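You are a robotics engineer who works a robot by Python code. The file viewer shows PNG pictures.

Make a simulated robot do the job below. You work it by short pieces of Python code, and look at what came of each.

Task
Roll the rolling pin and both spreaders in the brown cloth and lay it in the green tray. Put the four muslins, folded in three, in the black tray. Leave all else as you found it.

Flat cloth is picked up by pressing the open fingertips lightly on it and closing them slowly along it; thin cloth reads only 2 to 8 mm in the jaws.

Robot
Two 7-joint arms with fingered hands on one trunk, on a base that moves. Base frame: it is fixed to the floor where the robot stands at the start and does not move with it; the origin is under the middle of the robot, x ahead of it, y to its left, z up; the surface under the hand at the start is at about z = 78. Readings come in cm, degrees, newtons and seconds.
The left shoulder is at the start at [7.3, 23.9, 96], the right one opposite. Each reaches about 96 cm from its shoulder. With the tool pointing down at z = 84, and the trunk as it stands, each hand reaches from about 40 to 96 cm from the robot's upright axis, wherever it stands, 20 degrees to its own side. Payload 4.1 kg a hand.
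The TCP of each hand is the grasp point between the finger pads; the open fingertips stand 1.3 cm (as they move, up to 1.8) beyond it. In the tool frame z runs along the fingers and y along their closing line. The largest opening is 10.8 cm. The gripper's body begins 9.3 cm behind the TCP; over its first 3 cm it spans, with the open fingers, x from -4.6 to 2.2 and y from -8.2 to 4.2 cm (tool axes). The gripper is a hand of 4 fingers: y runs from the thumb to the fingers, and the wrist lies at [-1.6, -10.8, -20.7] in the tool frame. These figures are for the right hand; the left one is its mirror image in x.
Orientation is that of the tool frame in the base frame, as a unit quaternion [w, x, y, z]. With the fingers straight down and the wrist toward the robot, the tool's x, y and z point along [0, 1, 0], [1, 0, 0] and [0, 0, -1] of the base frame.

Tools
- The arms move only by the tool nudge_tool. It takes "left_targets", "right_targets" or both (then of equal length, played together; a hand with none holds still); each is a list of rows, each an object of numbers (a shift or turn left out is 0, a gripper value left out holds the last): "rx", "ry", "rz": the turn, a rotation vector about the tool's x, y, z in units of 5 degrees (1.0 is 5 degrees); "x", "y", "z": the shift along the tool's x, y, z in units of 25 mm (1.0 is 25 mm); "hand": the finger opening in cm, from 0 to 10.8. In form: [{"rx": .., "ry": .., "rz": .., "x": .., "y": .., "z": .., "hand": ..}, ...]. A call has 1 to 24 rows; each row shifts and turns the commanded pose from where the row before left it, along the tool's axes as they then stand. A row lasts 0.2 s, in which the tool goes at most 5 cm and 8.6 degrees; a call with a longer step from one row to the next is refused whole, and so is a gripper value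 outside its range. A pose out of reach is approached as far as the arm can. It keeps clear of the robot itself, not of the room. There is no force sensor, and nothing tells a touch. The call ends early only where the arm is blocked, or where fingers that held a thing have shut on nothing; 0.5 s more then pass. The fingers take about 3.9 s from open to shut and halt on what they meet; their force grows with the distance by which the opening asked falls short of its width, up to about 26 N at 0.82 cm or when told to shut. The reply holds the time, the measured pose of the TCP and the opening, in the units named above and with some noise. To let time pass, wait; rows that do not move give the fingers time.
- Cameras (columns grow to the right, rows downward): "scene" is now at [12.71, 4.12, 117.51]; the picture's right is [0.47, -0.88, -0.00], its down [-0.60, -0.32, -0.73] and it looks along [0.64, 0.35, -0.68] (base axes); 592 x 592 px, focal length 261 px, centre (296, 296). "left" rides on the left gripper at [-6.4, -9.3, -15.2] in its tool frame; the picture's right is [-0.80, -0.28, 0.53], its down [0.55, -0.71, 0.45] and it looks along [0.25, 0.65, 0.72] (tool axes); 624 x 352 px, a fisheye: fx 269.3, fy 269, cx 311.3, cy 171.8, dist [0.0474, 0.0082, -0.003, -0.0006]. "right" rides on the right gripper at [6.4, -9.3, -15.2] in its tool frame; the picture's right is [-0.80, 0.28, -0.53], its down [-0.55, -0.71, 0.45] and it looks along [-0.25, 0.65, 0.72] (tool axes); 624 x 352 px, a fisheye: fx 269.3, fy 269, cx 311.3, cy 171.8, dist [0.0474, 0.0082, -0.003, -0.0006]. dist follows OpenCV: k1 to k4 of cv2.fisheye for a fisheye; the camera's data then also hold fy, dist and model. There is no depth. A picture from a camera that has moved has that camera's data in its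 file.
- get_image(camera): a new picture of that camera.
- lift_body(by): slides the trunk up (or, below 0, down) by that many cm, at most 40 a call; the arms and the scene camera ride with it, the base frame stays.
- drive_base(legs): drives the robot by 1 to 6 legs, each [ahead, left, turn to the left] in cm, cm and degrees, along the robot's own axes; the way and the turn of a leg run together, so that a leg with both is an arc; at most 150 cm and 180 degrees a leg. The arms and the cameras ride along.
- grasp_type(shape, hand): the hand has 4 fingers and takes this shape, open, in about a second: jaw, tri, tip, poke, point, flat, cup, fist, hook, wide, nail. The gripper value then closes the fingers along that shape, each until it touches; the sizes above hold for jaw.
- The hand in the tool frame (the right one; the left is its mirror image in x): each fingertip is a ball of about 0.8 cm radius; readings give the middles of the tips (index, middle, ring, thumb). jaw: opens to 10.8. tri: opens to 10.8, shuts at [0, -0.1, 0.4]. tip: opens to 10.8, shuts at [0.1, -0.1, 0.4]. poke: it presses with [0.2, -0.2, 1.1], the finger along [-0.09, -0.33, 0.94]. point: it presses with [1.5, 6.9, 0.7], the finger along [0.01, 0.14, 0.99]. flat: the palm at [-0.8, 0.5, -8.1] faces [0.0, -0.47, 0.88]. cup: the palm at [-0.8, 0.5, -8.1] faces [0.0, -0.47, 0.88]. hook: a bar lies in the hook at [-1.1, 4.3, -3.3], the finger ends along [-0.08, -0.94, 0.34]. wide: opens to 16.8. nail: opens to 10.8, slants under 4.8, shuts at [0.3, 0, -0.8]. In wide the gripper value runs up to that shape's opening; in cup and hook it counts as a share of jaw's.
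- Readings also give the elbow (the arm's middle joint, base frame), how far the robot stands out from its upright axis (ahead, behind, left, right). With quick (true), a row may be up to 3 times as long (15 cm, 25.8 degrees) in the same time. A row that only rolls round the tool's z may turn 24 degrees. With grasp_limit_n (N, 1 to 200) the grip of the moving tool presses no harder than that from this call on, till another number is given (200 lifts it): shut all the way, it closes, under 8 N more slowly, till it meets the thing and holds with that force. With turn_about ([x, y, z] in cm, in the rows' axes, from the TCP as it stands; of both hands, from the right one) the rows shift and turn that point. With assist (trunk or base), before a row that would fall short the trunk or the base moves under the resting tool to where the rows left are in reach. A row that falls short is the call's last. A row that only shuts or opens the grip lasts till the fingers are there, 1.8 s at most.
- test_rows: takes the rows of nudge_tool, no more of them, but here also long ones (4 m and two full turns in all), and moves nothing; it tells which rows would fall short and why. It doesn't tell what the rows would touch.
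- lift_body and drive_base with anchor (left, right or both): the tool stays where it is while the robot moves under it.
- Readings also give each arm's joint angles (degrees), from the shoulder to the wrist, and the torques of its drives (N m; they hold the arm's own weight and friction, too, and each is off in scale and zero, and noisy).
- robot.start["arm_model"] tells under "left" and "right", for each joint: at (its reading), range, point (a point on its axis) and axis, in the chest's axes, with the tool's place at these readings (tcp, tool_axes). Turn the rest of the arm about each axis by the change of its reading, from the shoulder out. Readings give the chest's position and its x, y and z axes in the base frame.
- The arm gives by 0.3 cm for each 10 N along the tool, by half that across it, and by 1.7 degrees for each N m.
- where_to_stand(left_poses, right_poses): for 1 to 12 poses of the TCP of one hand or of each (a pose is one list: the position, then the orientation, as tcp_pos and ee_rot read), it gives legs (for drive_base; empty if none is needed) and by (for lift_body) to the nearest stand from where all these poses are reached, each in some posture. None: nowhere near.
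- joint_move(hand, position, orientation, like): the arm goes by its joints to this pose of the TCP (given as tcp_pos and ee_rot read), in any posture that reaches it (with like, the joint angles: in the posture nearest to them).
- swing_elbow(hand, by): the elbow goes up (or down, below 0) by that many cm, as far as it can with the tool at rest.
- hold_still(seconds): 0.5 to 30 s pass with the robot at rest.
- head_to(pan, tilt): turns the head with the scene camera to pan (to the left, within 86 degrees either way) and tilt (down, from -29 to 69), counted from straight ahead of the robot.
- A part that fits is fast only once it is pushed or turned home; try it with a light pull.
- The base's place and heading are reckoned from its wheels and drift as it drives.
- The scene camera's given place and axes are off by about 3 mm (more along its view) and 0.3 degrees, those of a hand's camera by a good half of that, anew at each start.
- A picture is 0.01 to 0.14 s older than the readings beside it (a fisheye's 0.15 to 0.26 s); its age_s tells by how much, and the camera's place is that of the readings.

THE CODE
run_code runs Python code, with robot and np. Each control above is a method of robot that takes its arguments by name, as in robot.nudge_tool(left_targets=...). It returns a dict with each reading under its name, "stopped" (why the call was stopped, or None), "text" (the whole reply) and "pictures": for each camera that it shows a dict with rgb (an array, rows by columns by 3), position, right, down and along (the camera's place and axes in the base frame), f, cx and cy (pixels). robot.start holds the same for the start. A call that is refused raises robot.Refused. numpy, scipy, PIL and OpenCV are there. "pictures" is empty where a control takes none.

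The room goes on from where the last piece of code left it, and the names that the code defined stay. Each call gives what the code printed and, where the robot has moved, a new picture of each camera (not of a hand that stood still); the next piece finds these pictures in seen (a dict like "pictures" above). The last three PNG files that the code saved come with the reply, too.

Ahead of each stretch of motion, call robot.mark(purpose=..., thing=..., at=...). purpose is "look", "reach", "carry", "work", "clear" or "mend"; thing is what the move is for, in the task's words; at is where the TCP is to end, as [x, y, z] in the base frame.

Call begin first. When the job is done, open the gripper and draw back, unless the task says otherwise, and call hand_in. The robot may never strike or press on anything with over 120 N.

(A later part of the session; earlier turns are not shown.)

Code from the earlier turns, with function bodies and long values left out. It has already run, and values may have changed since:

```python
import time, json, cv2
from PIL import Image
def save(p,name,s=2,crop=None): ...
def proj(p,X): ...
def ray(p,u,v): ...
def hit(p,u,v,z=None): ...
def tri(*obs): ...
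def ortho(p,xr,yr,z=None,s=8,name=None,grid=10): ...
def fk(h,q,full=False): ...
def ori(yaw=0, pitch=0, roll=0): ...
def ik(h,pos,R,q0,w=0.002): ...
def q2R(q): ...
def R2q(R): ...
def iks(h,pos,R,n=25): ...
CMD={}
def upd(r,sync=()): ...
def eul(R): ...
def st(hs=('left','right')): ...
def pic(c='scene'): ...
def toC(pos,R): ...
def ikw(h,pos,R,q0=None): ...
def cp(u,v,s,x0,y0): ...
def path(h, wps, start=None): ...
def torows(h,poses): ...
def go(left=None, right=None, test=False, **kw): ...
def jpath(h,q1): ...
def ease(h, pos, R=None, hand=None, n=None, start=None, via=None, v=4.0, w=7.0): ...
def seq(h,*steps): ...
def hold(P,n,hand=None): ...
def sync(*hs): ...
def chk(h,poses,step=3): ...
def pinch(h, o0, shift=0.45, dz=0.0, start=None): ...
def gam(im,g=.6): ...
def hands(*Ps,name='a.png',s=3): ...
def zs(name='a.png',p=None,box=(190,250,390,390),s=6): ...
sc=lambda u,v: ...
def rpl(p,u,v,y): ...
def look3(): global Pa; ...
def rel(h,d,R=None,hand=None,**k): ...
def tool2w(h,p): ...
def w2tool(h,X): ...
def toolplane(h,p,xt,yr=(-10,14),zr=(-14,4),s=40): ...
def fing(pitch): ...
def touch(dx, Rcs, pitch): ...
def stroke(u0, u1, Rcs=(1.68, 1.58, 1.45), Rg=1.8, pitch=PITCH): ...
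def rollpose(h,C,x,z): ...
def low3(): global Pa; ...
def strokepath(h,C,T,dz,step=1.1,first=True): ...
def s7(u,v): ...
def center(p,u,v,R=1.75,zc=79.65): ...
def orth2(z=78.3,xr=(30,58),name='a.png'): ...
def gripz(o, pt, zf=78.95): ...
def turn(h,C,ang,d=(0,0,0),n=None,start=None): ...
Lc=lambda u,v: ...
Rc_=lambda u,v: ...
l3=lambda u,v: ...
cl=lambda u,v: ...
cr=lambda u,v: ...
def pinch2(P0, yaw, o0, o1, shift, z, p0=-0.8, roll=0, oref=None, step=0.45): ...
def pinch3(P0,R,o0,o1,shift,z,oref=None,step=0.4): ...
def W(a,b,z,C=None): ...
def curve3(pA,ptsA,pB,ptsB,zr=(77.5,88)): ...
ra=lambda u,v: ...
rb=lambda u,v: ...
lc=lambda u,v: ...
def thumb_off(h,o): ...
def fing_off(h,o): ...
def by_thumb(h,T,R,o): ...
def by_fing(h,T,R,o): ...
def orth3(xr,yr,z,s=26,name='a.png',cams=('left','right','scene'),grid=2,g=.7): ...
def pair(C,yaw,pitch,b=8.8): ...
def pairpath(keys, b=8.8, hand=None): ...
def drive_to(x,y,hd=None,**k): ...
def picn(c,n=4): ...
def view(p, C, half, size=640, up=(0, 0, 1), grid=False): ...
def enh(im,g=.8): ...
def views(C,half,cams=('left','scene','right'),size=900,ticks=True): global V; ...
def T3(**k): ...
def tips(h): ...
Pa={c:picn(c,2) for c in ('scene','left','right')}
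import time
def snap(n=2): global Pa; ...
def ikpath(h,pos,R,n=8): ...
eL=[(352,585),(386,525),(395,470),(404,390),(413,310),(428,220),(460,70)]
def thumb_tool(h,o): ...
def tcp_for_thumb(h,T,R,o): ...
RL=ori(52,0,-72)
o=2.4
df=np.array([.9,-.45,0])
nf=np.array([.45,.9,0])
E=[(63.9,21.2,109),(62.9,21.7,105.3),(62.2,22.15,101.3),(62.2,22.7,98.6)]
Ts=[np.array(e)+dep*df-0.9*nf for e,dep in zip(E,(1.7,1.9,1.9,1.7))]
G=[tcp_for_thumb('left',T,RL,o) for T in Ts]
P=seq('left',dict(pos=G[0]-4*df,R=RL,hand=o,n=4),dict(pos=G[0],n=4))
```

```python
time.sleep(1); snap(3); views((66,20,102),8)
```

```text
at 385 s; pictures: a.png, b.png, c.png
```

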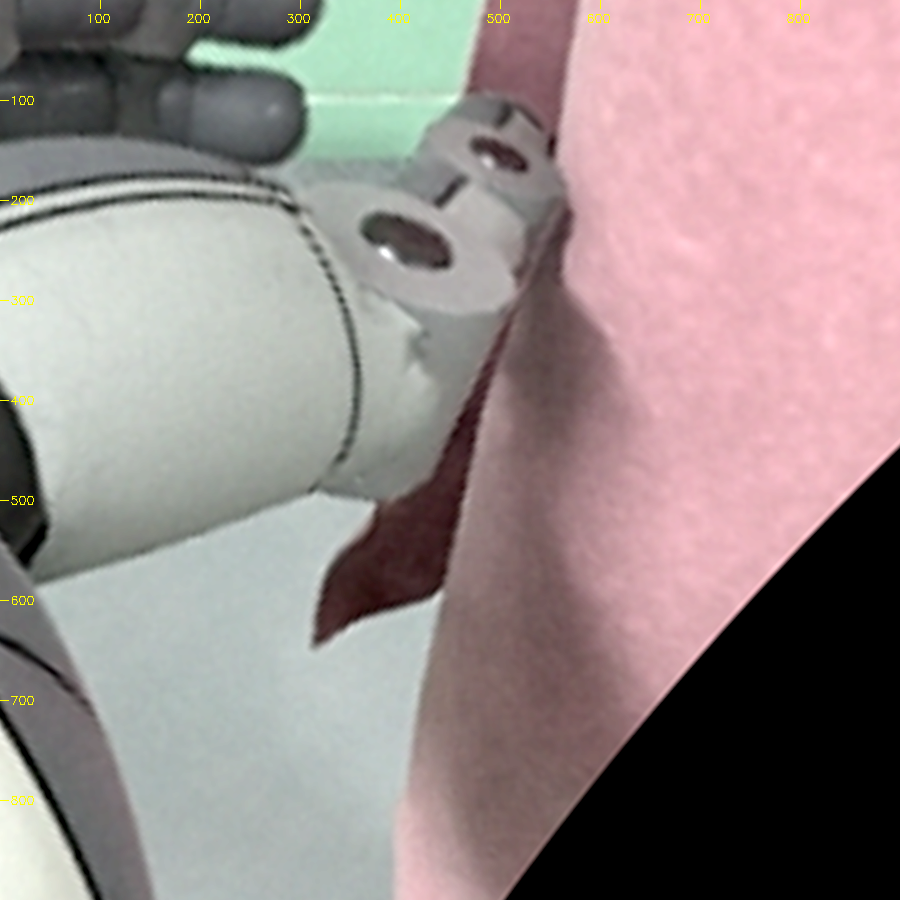

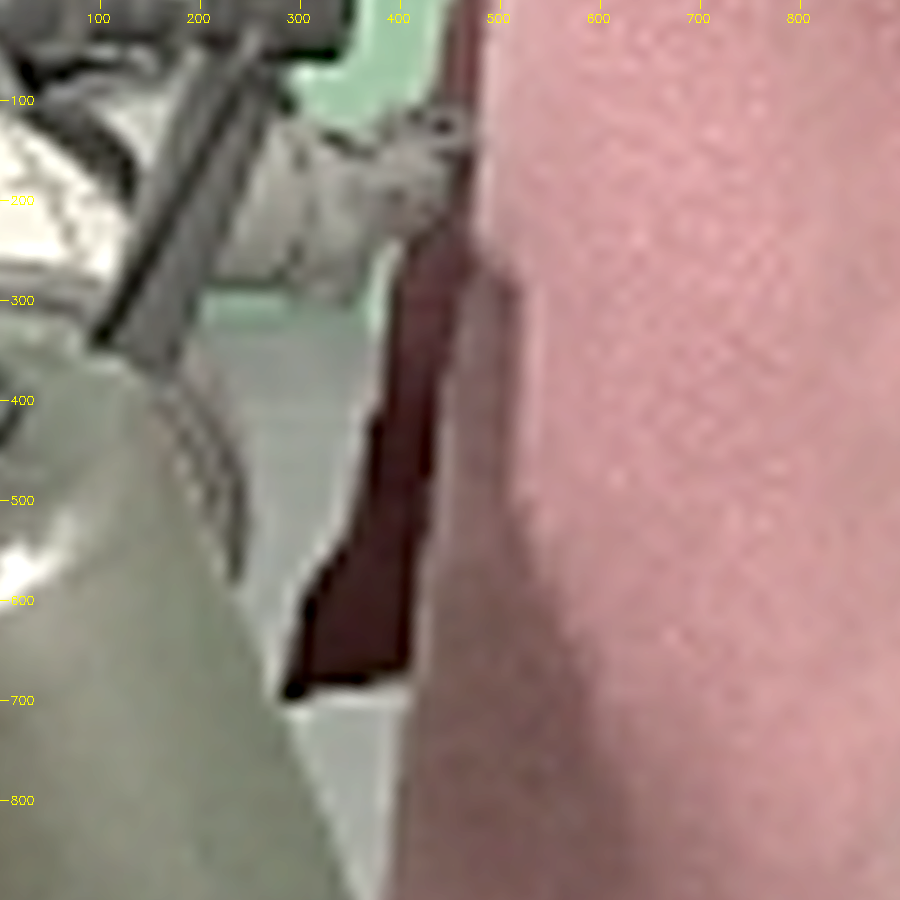

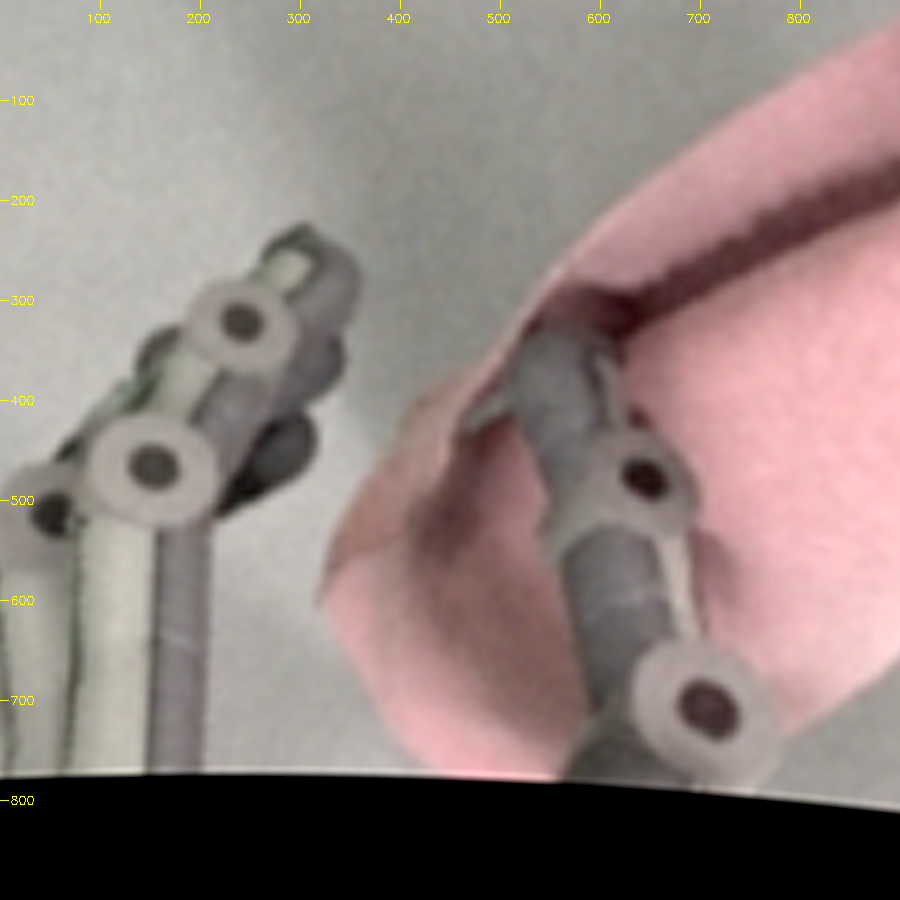

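```python
print('K',T3(l=(313,648),s=(283,700),r=(322,592)),T3(l=(313,648),r=(322,592)),T3(l=(313,648),s=(283,700)))
eR=[(322,592),(370,555),(410,520),(440,470),(470,400),(530,310),(600,215),(720,120),(900,15)]
print(curve3(V['left'],[(322,590),(340,552),(372,520),(468,85),(480,0)],V['right'],eR,zr=(94,116)))
print(curve3(V['scene'],[(300,610),(345,540),(365,450),(385,350),(395,260),(440,80)],V['right'],eR,zr=(94,116)))
print(curve3(V['left'],[(360,618),(400,605),(435,592)],V['scene'],[(283,700),(340,688),(410,675)],zr=(92,100)))
```

```text
K (array([65.28, 22.73, 96.92]), [0.04, 0.35, 0.33]) (array([65.31, 22.55, 96.95]), [0.15, 0.15]) (array([65.31, 22.89, 96.81]), [0.19, 0.19])
[[ 65.19  22.42  99.03   0.6 ]
 [ 65.13  22.03 100.29   1.17]
 [ 65.27  21.43 101.02   1.88]
 [ 66.08  19.93 109.5    2.9 ]
 [ 66.11  19.82 110.76   2.93]]
[[ 65.15  22.7   99.03   0.82]
 [ 65.17  21.86 100.6    0.83]
 [ 65.16  21.47 102.59   2.7 ]
 [ 65.35  21.1  104.58   2.18]
 [ 65.46  20.91 106.36   3.25]
 [ 65.95  20.14 109.61   4.1 ]]
[[66.24 21.72 96.42  0.35]
 [66.53 20.86 96.38  0.28]
 [66.81 20.1  96.38 36.34]]
at 385 s; pictures: none, as the robot has not moved
```

```python
RL=ori(38,0,-72)
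G=tcp_for_thumb('left',(65.3,20.8,98.6),RL,o)
P=seq('left',dict(pos=G,R=RL,n=9)); chk('left',P,3)
r=go(P); st(['left']); print(tips('left'))
time.sleep(1.5); snap(2); views((66,21,99),7)
```

```text
left [ 66.  22. 106.] [42.0, 32.0, -56.0, 114.0, -18.0, -78.0, 152.0] 0.0 [33. 57. 99.]
left [ 67.  22. 102.] [38.0, 35.0, -56.0, 111.0, -20.0, -67.0, 154.0] 0.0 [31. 59. 98.]
left [67. 22. 99.] [36.0, 36.0, -57.0, 108.0, -21.0, -57.0, 156.0] 0.0 [30. 60. 98.]
t 387.0 base [-3.93, 20.19, -3.1] chest [-3.22, 19.97, 122.05]
left [66.75, 22.2, 98.68] [ 38.7  -0.5 -72. ] open 2.22 err [ 0.01  0.   -0.07] q [32.0, 32.0, -51.0, 108.0, -21.0, -57.0, 148.0] elb [27.7, 58.5, 95.0]
[[68.61 22.83 99.34]
 [68.38 23.2  97.54]
 [67.83 24.1  96.21]
 [65.37 20.79 98.5 ]]
at 387 s; pictures: scene, left, a.png, b.png, c.png
```

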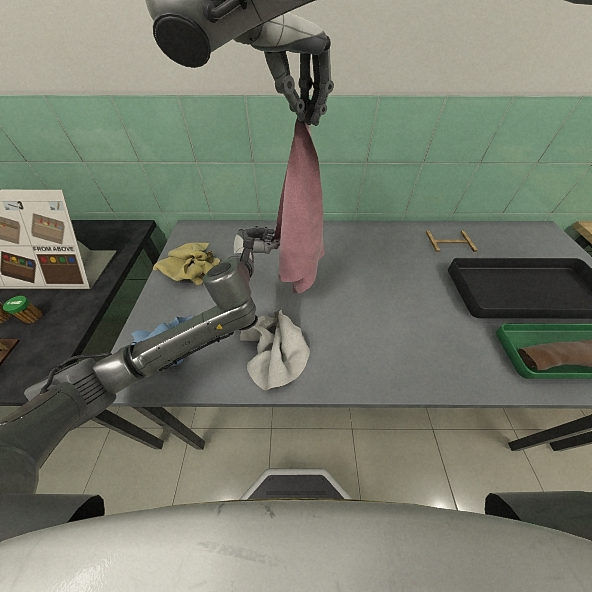

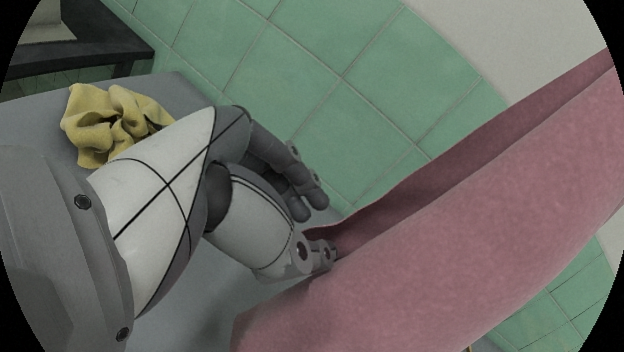

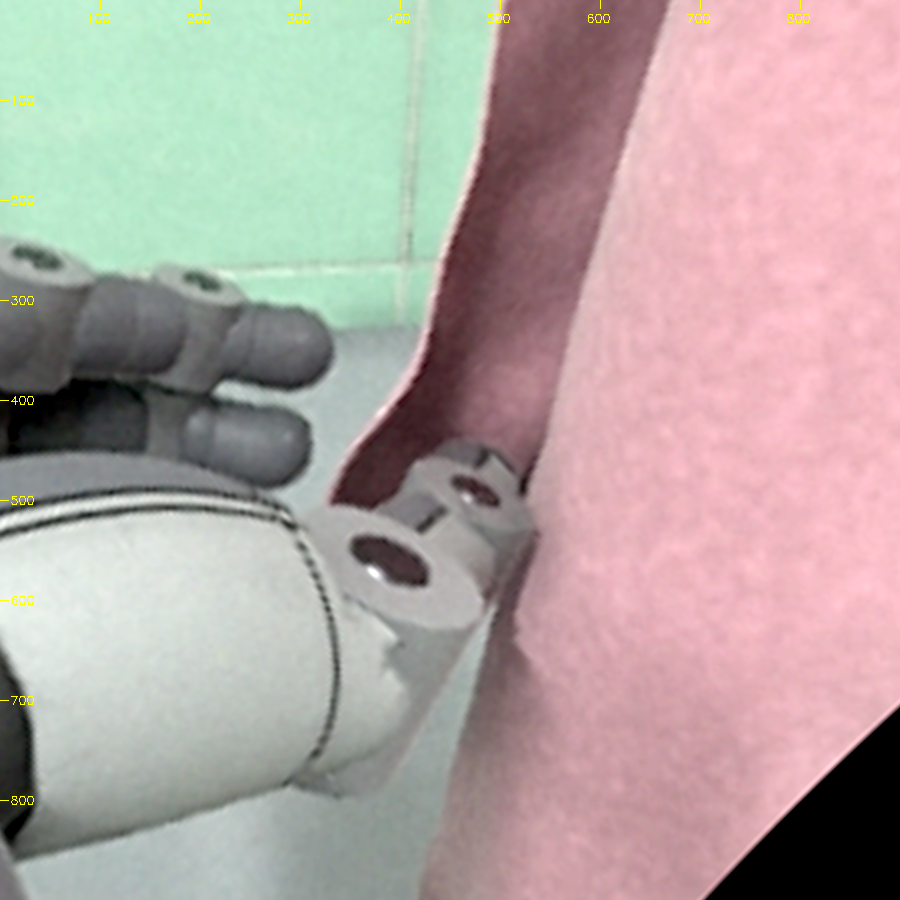

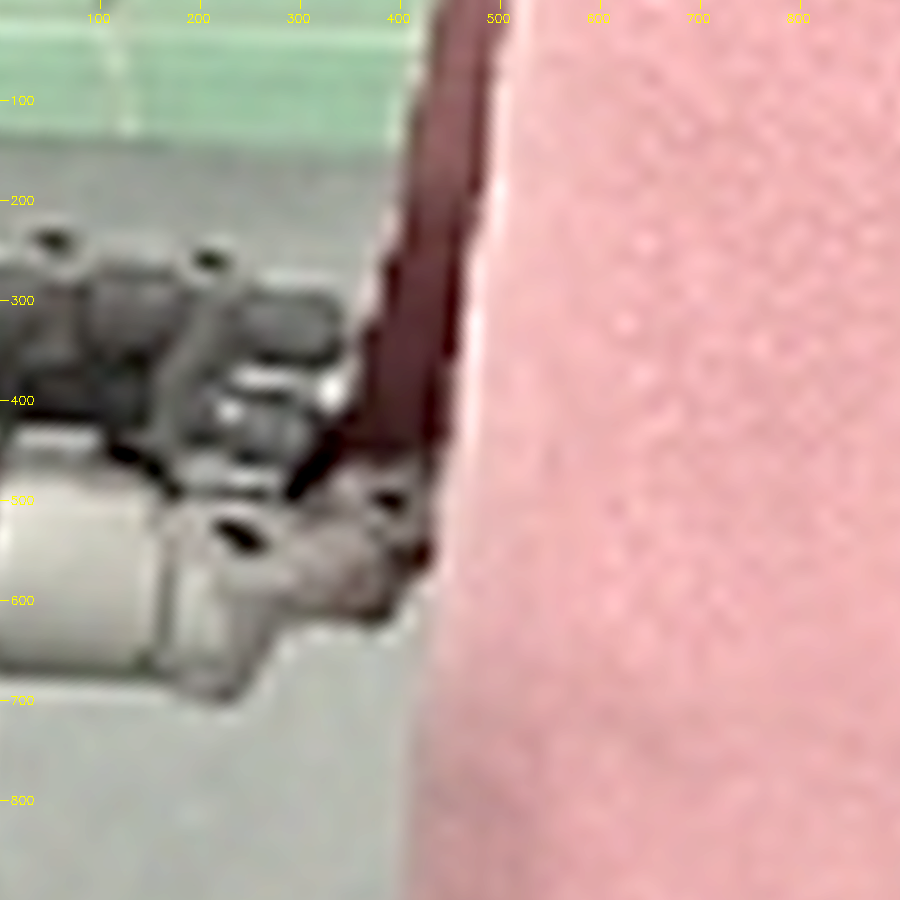

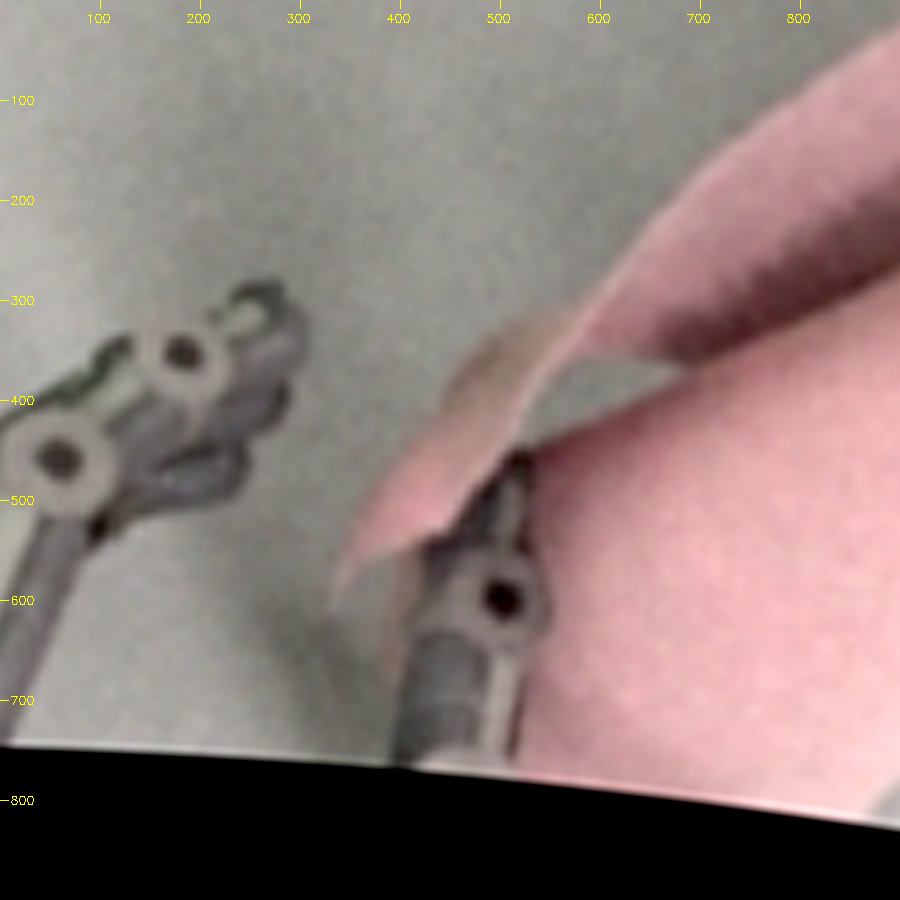

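```python
P=[(CMD['left'][0],RL,v) for v in (1.7,0,0,0,0)]
r=go(P,grasp_limit_n=15); st(['left']); print(tips('left'),tips('right'))
dist=np.linalg.norm(tips('left')[3]-tips('right')[3]); print('pinch distance',dist)
snap(1); views((66,21,99),7)
```

```text
t 390.4 base [-3.93, 20.19, -3.1] chest [-3.21, 19.98, 122.05]
left [66.75, 22.2, 98.69] [ 38.7  -0.7 -71.9] open 0.0 err [ 0.01  0.   -0.06] q [32.0, 32.0, -51.0, 108.0, -21.0, -57.0, 148.0] elb [27.8, 58.5, 95.0]
[[67.6  21.91 99.31]
 [67.16 22.34 97.61]
 [66.32 22.87 96.  ]
 [66.64 21.53 98.73]] [[ 63.08  15.08 127.71]
 [ 61.24  14.54 127.81]
 [ 59.58  13.79 128.06]
 [ 62.    15.41 127.7 ]]
pinch distance 29.970734058411047
at 390 s; pictures: scene, left, a.png, b.png, c.png
```

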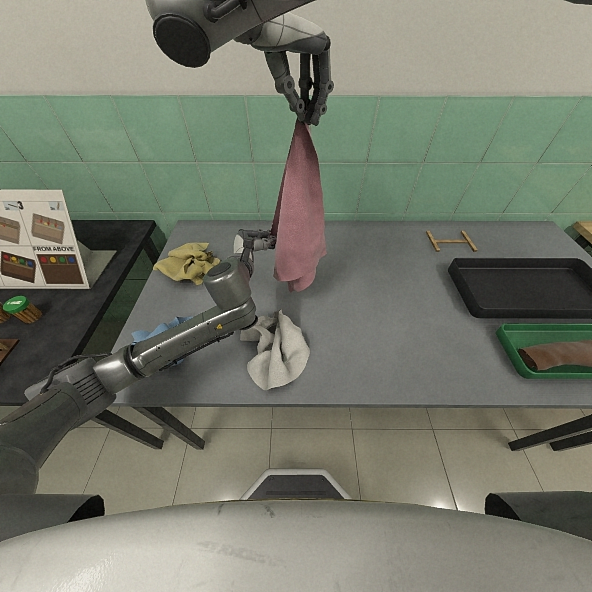

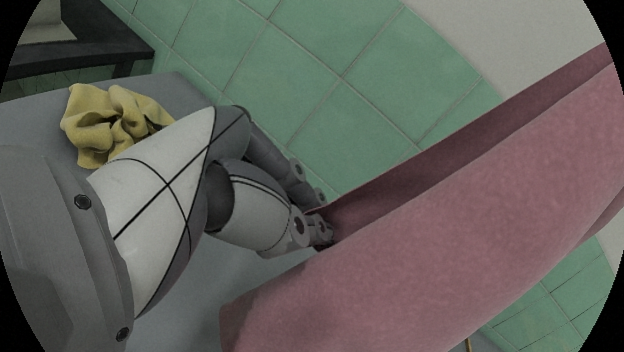

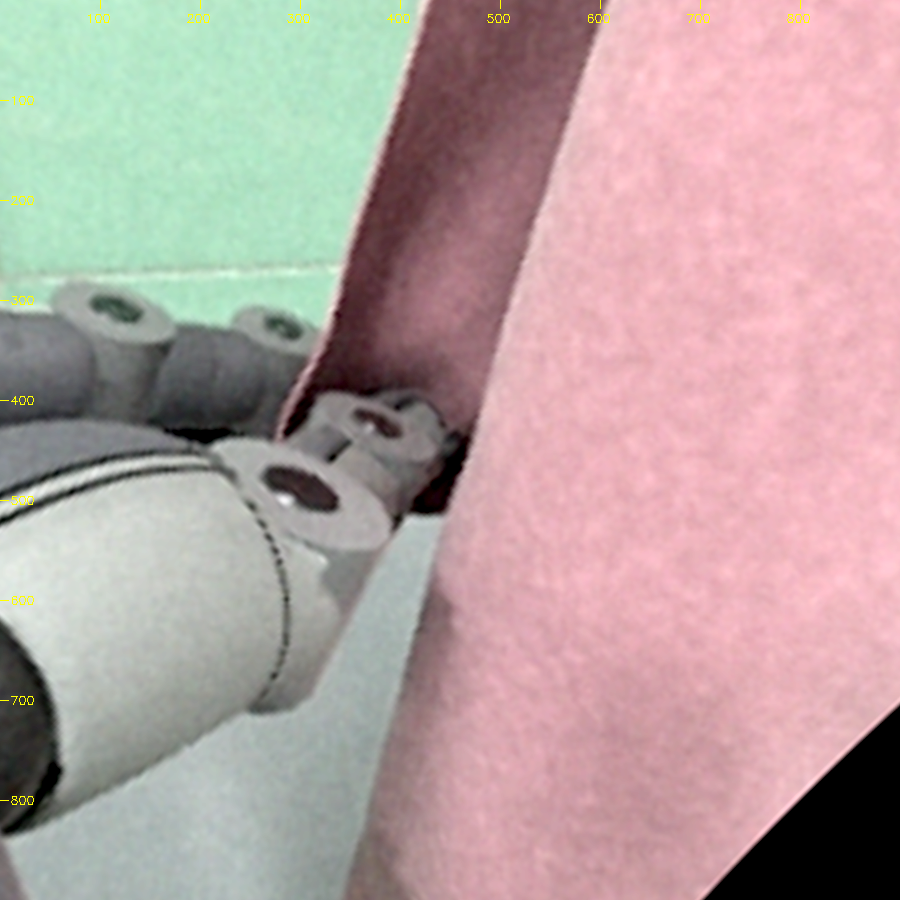

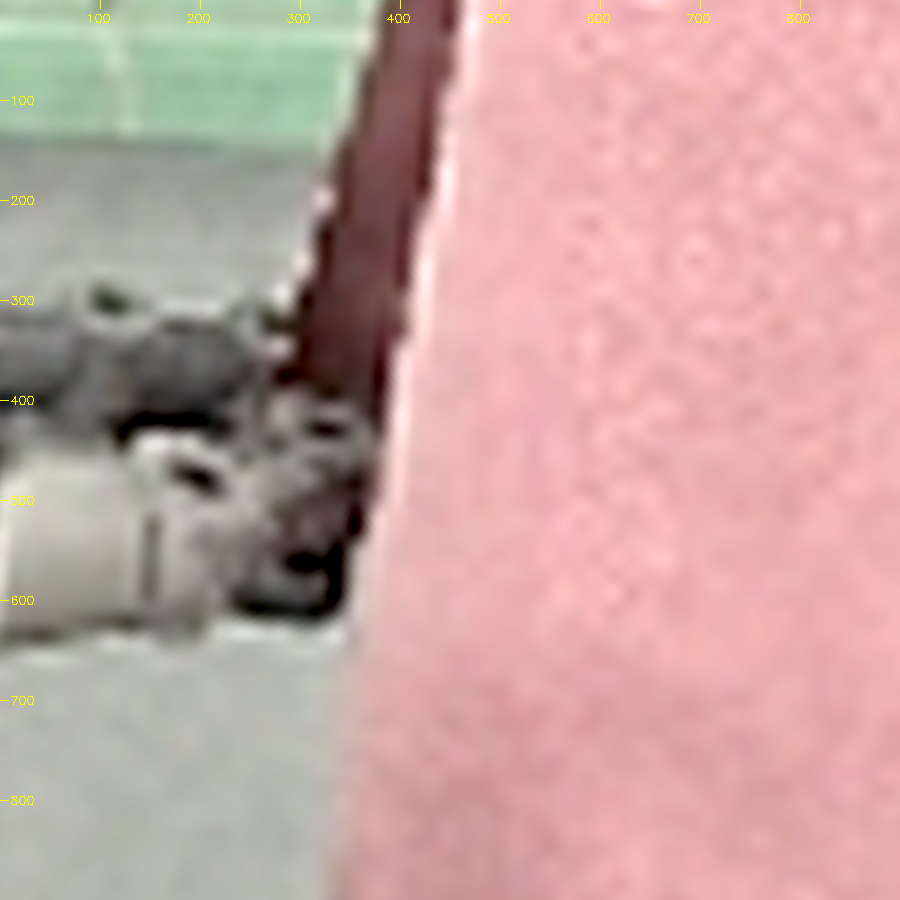

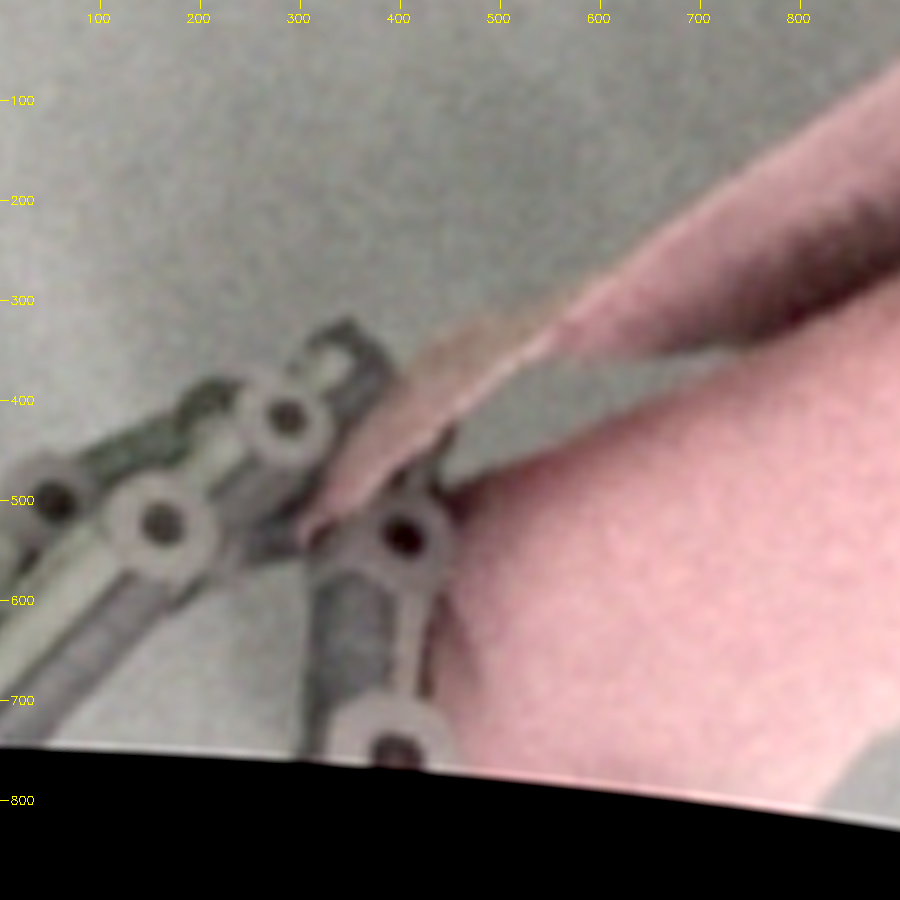

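```python
robot.mark(purpose='work',thing='pink muslin',at=[59.5,17.5,119])
l,r_=pair((59.5,17.0,119),-3,10,15.0)
L=seq('left',dict(pos=l[0],R=l[1],via=[(64,31,104)],n=17))
Rr=seq('right',dict(pos=r_[0],R=r_[1],via=[(61,7,124)],n=17))
print(np.round([np.linalg.norm(a[0]-b[0]) for a,b in zip(L,Rr)],1))
r=go(L,Rr); st()
time.sleep(1.5); snap(2); views((59.5,17,103),22)
```

```text
[30.2 29.5 29.  28.4 28.  27.7 27.4 27.2 27.1 27.2 27.3 27.5 27.9 28.4
 28.9 29.6 30. ]
t 394.4 base [-3.93, 20.19, -3.1] chest [-3.2, 19.89, 122.08]
left [60.32, 32.01, 118.96] [-3.1 10.  -0.1] open 0.0 err [ 0.03  0.03 -0.04] q [84.0, 63.0, -62.0, 129.0, 57.0, -88.0, 83.0] elb [36.2, 66.5, 129.9]
right [58.68, 2.01, 119.07] [-3. 10.  0.] open 0.0 err [-0.03 -0.01  0.07] q [114.0, 69.0, -100.0, 130.0, 60.0, -67.0, 96.0] elb [27.3, -28.5, 142.9]
at 395 s; pictures: scene, right, left, a.png, b.png, c.png
```

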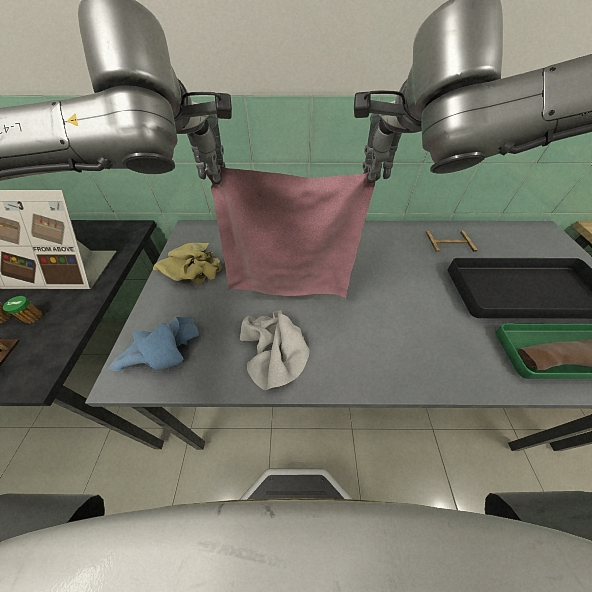

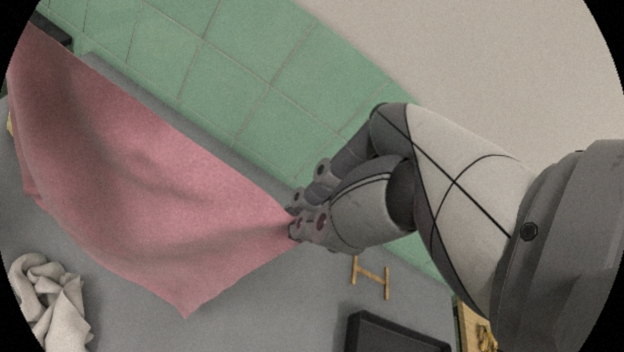

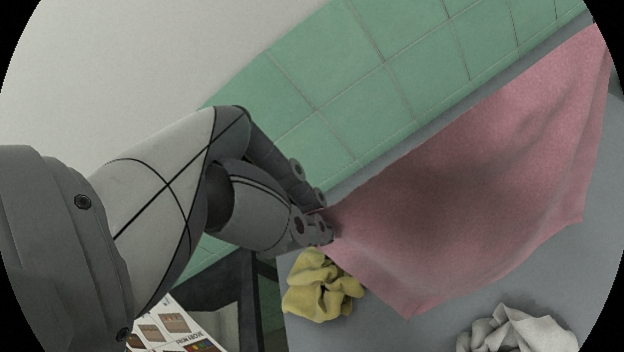

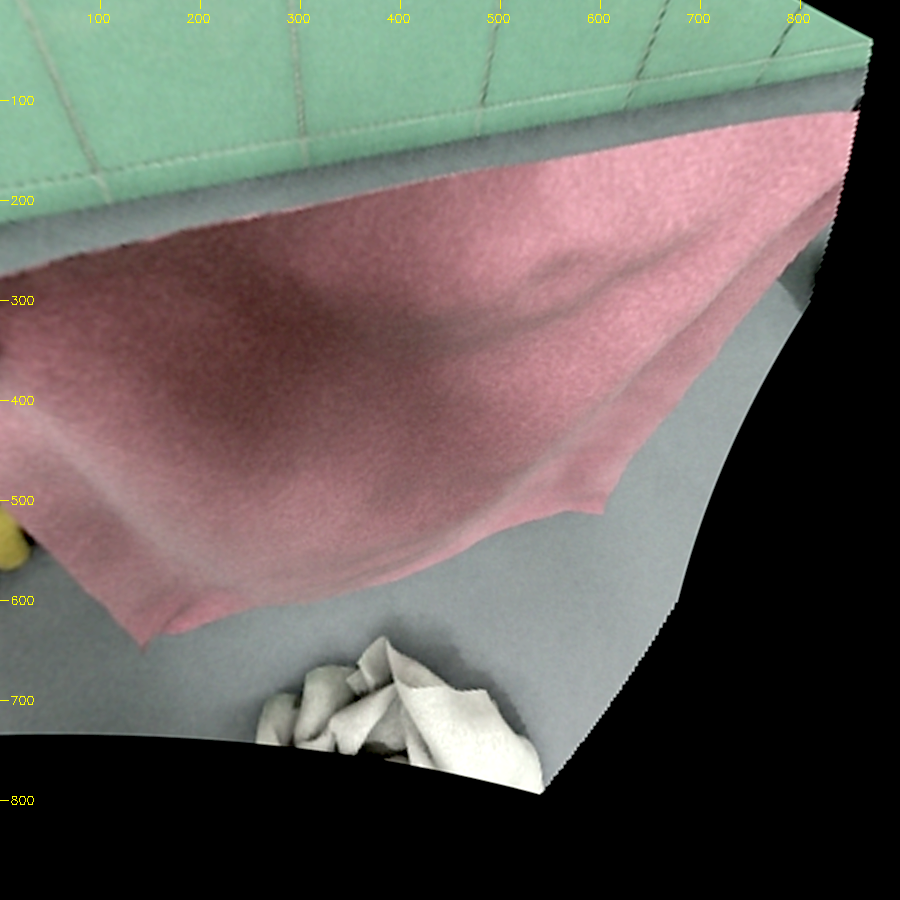

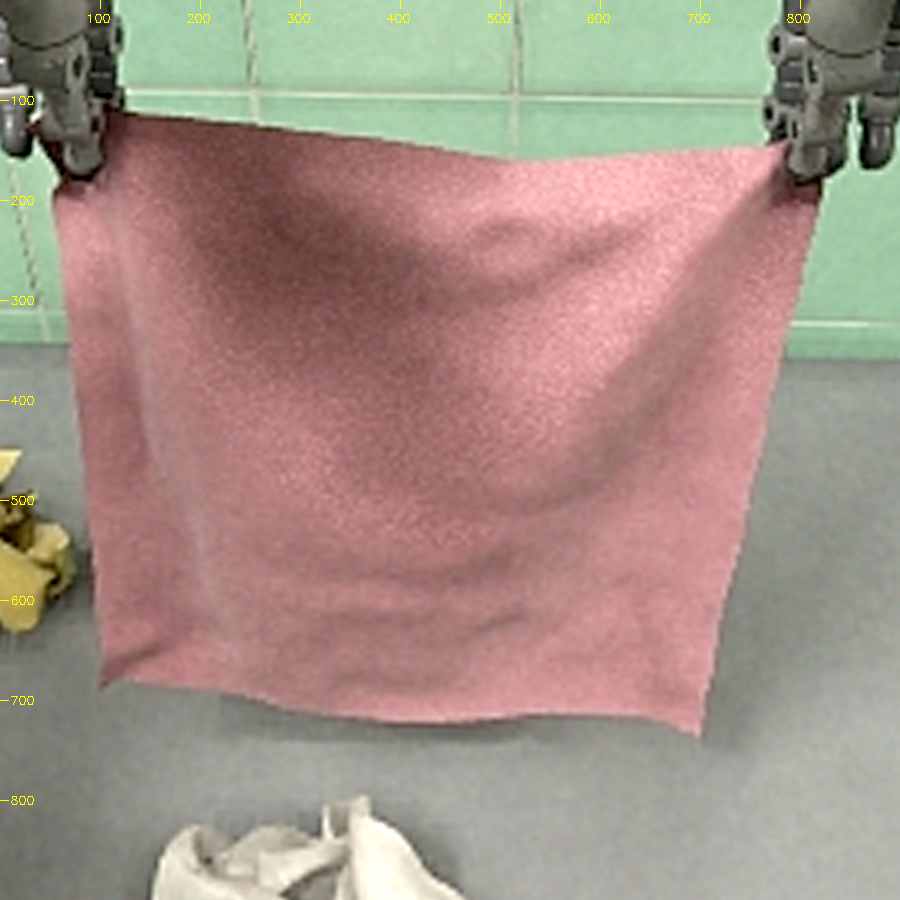

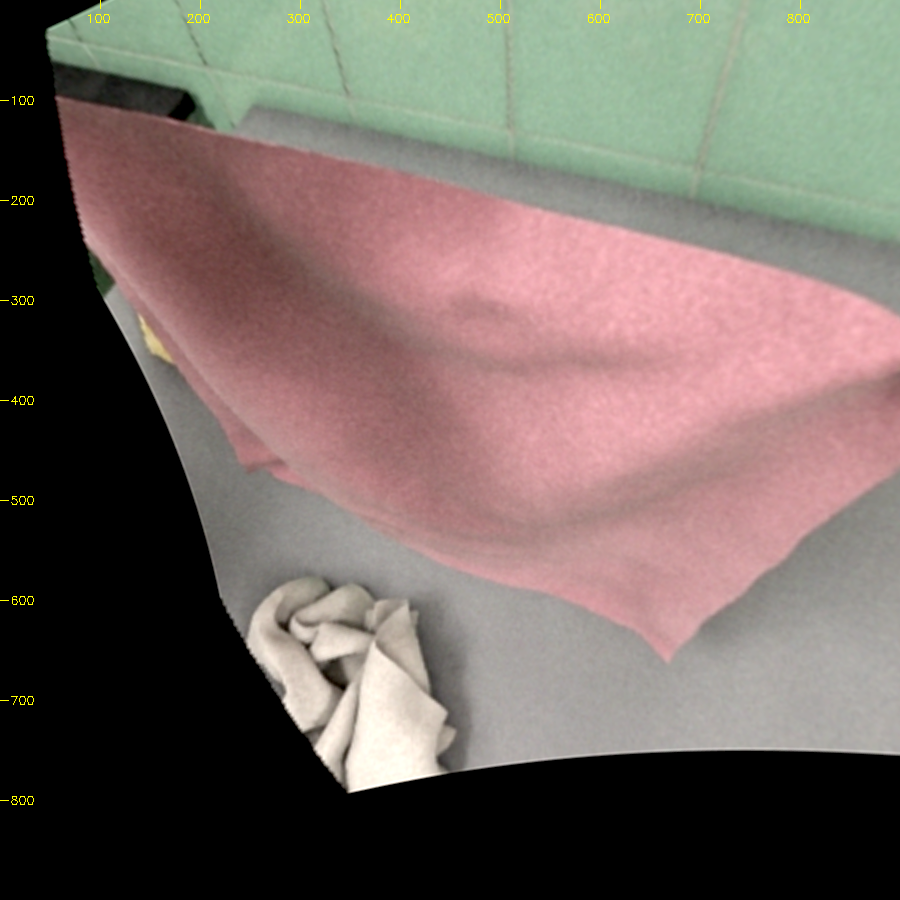

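```python
print('BL',T3(l=(143,652),s=(103,688),r=(247,470)))
print('BR',T3(l=(603,513),s=(700,737),r=(669,662)))
print('mid',curve3(V['scene'],[(250,697),(400,720),(550,712)],V['left'],[(143,652),(180,632),(260,608),(380,585),(460,550),(520,518),(560,510),(603,513)],zr=(80,95)))
print('top',T3(l=(480,172),s=(515,162),r=(520,205)))
print(tips('left'),tips('right'))
```

```text
BL (array([60.22, 36.42, 85.5 ]), [0.29, 0.18, 0.13])
BR (array([57.08,  2.31, 84.06]), [0.38, 0.38, 0.03])
mid [[60.46 28.37 84.07  0.15]
 [58.87 19.67 83.64  0.96]
 [59.23 10.95 83.64  0.62]]
top (array([ 64.34,  14.6 , 115.32]), [0.6, 0.83, 0.47])
[[ 60.88  31.27 118.56]
 [ 60.77  32.94 118.63]
 [ 60.56  34.8  118.89]
 [ 59.88  31.79 118.43]] [[ 59.32   2.91 118.69]
 [ 58.9    1.05 118.76]
 [ 58.4   -0.7  119.11]
 [ 58.44   2.21 118.75]]
at 395 s; pictures: none, as the robot has not moved
```

```python
def simz(path,Lg=1.5,Lh=33.6,N=29,mu=0.5,mu2=0.4,th=0.25,v=9.0,release=True):
    # path: list of (x,h) of the pinch; node 0 at pinch
    ds=Lh/(N-1); g=981.; kb=g*Lg**3/ds**4; ks=3e5; kc=4e4; dt=1.1e-3
    X=np.stack([np.full(N,path[0][0]),path[0][1]-ds*np.arange(N)],1); X[:,0]-=0.3*(np.arange(N)/N)**6; Vv=np.zeros_like(X)
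    P=np.array(path,float); s=np.r_[0,np.cumsum(np.linalg.norm(np.diff(P,axis=0),axis=1))]; T=s[-1]/v
    n=int((T+1.2)/dt); ts=np.arange(n)*dt*v; hx=np.interp(ts,s,P[:,0]); hz=np.interp(ts,s,P[:,1])
    I,J=np.meshgrid(np.arange(N),np.arange(N-1),indexing='ij'); far=(J-I)>=3
    snaps=[]; marks=[int(si/v/dt) for si in s[1:]]
    for k in range(n):
        d=X[1:]-X[:-1]; l=np.hypot(d[:,0],d[:,1]); t=d/l[:,None]
        F=np.zeros_like(X); F[:,1]=-g
        f=(ks*(l-ds)+60*((Vv[1:]-Vv[:-1])*t).sum(1))[:,None]*t; F[:-1]+=f; F[1:]-=f
        ang=np.arctan2(t[:-1,0]*t[1:,1]-t[:-1,1]*t[1:,0],(t[:-1]*t[1:]).sum(1)); nn=np.stack([-t[:,1],t[:,0]],1)/l[:,None]
        m=(kb*ds*ds*ang)[:,None]; a=m*nn[:-1]; b=m*nn[1:]; F[:-2]-=a; F[1:-1]+=a+b; F[2:]-=b
        # support height under each node: floor or earlier (further) segments that lie below
        x0=X[:-1,0][None];x1=X[1:,0][None]; u=(X[:,0][:,None]-x0)/np.where(abs(x1-x0)<1e-6,1e-6,x1-x0)
        hh=X[:-1,1][None]+u*d[:,1][None]; ok=far&(u>=0)&(u<=1)&(hh<X[:,1][:,None]+0.3)
        hh=np.where(ok,hh+th,0); sup=hh.max(1); jj=hh.argmax(1)
        Fn=np.maximum(0,kc*(sup-X[:,1])-60*Vv[:,1]*(sup>X[:,1])); F[:,1]+=Fn
        on=(sup>0)&(Fn>0); uu=u[np.arange(N),jj]
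        np.subtract.at(F[:,1],jj[on],Fn[on]*(1-uu[on])); np.subtract.at(F[:,1],jj[on]+1,Fn[on]*uu[on])
        Vv+=dt*F; Vv*=1-6*dt
        fr=np.where(on,mu2,mu)*Fn*dt; Vv[:,0]-=np.clip(Vv[:,0],-fr,fr)
        X+=dt*Vv
        if k*dt<T+0.3 or not release: X[0]=(hx[k],hz[k]); Vv[0]=0
        if k in marks: snaps.append(X.copy())
    snaps.append(X.copy()); return snaps
def drawz(sn_list,name='a.png'):
    ims=[]
    for sn in sn_list:
        im=np.full((300,1000,3),255,np.uint8)
        for i,X in enumerate(sn):
            c=(0,0,0) if i==len(sn)-1 else (200,150+20*i%100,120)
            cv2.polylines(im,[np.stack([500+X[:,0]*40,290-X[:,1]*40],1).astype(np.int32)],False,c,2 if i==len(sn)-1 else 1)
        for x in range(-10,11,2): cv2.putText(im,str(x),(495+x*40,20),0,.4,(0,0,255),1)
        ims.append(im)
    Image.fromarray(np.vstack(ims)).save(name)
def rep(X,Lh=33.6):
    x=X[:,0]; N=len(x); ds=Lh/(N-1); i1=N//2+np.argmax(x[N//2:]); i2=np.argmin(x[:N//2+2])
    return 'bottom edge %.1f far fold %.1f near fold %.1f top edge %.1f | s %.1f %.1f'%(x[-1],x[i1],x[i2],x[0]+1.6,(N-1-i1)*ds,(N-1-i2)*ds)
t0=time.time(); out=[]
w=11.6;Lh=33.6
for Lg in (1.2,1.6,2.2):
    path=[(-5.8,Lh+.3),(5.8,Lh-w),(-5.8,Lh-2*w),(3.6,2.0)]
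    sn=simz(path,Lg); out.append(sn); print(Lg,rep(sn[-1]),time.time()-t0)
drawz(out)
```

```text
1.2 bottom edge -5.7 far fold 7.4 near fold -4.3 top edge 5.6 | s 13.2 25.2 0.4603414535522461
1.6 bottom edge -5.9 far fold 6.7 near fold -4.0 top edge 5.8 | s 13.2 25.2 0.9350988864898682
2.2 bottom edge -6.0 far fold 6.5 near fold -4.3 top edge 5.2 | s 13.2 25.2 1.3998680114746094
at 395 s; pictures: a.png
```

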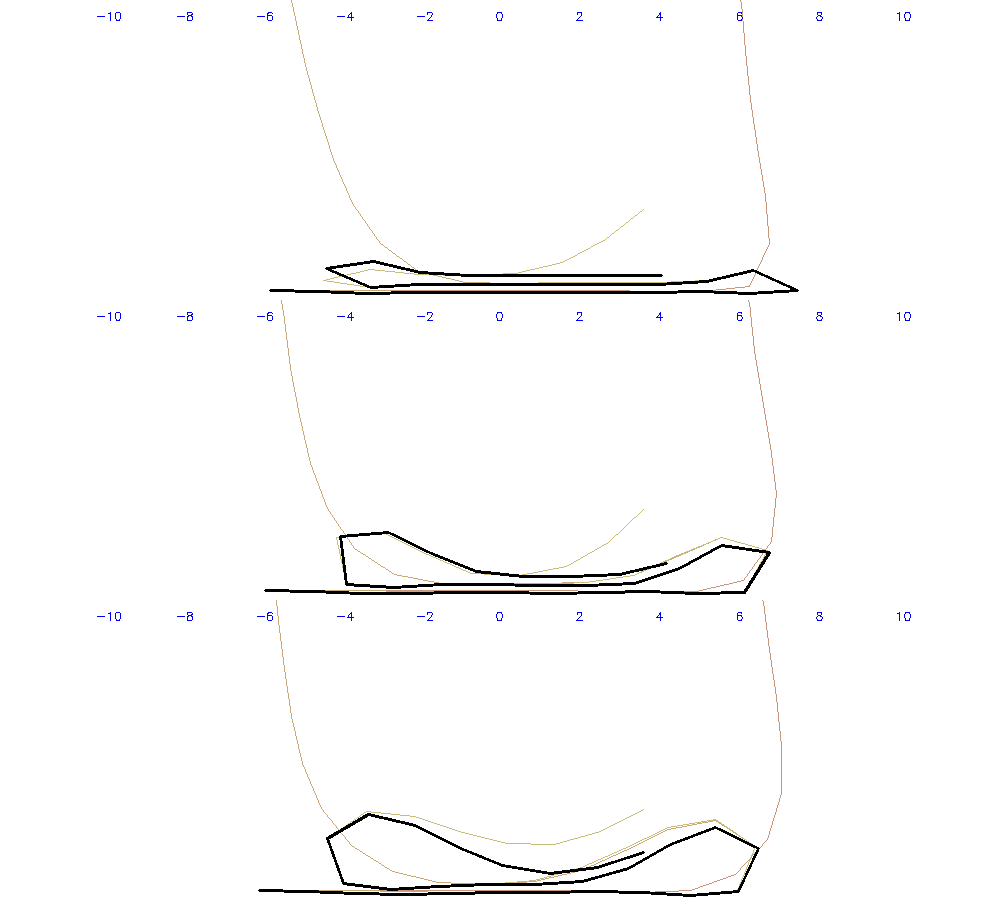

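```python
out=[]
for Lg in (1.3,1.7,2.2):
    path=[(-5.6,Lh+.3),(4.9,Lh-10.0),(-6.4,Lh-20.9),(3.9,2.2)]
    sn=simz(path,Lg,N=35); out.append(sn); print(Lg,rep(sn[-1]))
drawz(out)
```

```text
1.3 bottom edge -5.7 far fold 5.8 near fold -5.1 top edge 6.1 | s 11.9 23.7
1.7 bottom edge -5.9 far fold 5.4 near fold -5.2 top edge 5.9 | s 11.9 23.7
2.2 bottom edge -5.9 far fold 5.3 near fold -5.1 top edge 5.7 | s 11.9 23.7
at 395 s; pictures: a.png
```

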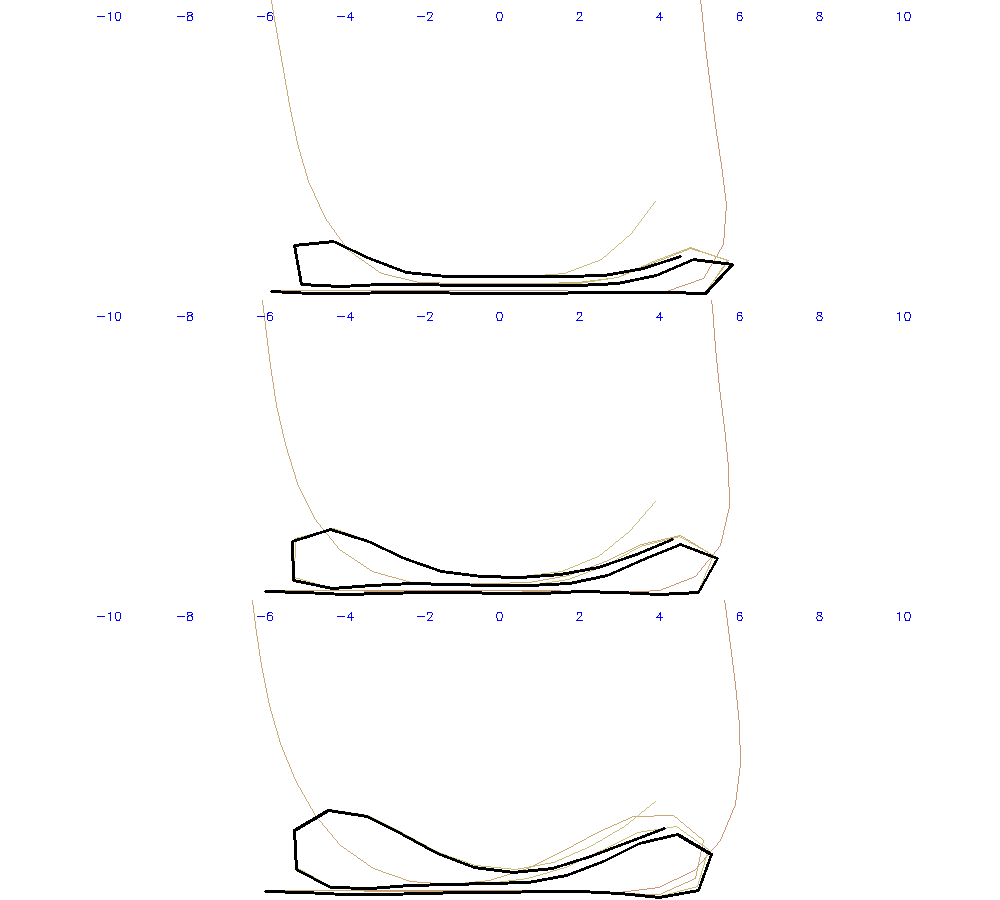

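```python
robot.mark(purpose='carry',thing='pink muslin',at=[56,-58,121.5])
l,r_=pair((57.5,17.0,121.5),-3,10,15.7)
r=go(seq('left',dict(pos=l[0]+[0,0,-0.5],R=l[1],n=4)),seq('right',dict(pos=r_[0]+[0,0,0.5],R=r_[1],n=4)))
drive_to(-5,-55.6); st()
time.sleep(2); snap(2); views((57,-58,102),26)
```

```text
[3.03, -75.74, 0.0] None
t 402.3 base [-4.09, -55.36, -2.5] chest [-3.52, -55.6, 122.05]
left [57.99, -42.54, 120.95] [-2.9 10.  -0.2] open 0.0 err [0. 0. 0.] q [85.0, 66.0, -60.0, 132.0, 60.0, -90.0, 83.0] elb [34.7, -8.0, 131.2]
right [56.45, -73.82, 122.06] [-2.9 10.1  0. ] open 0.0 err [0. 0. 0.] q [118.0, 72.0, -99.0, 132.0, 65.0, -68.0, 94.0] elb [25.0, -104.6, 144.5]
at 403 s; pictures: scene, right, left, a.png, b.png, c.png
```

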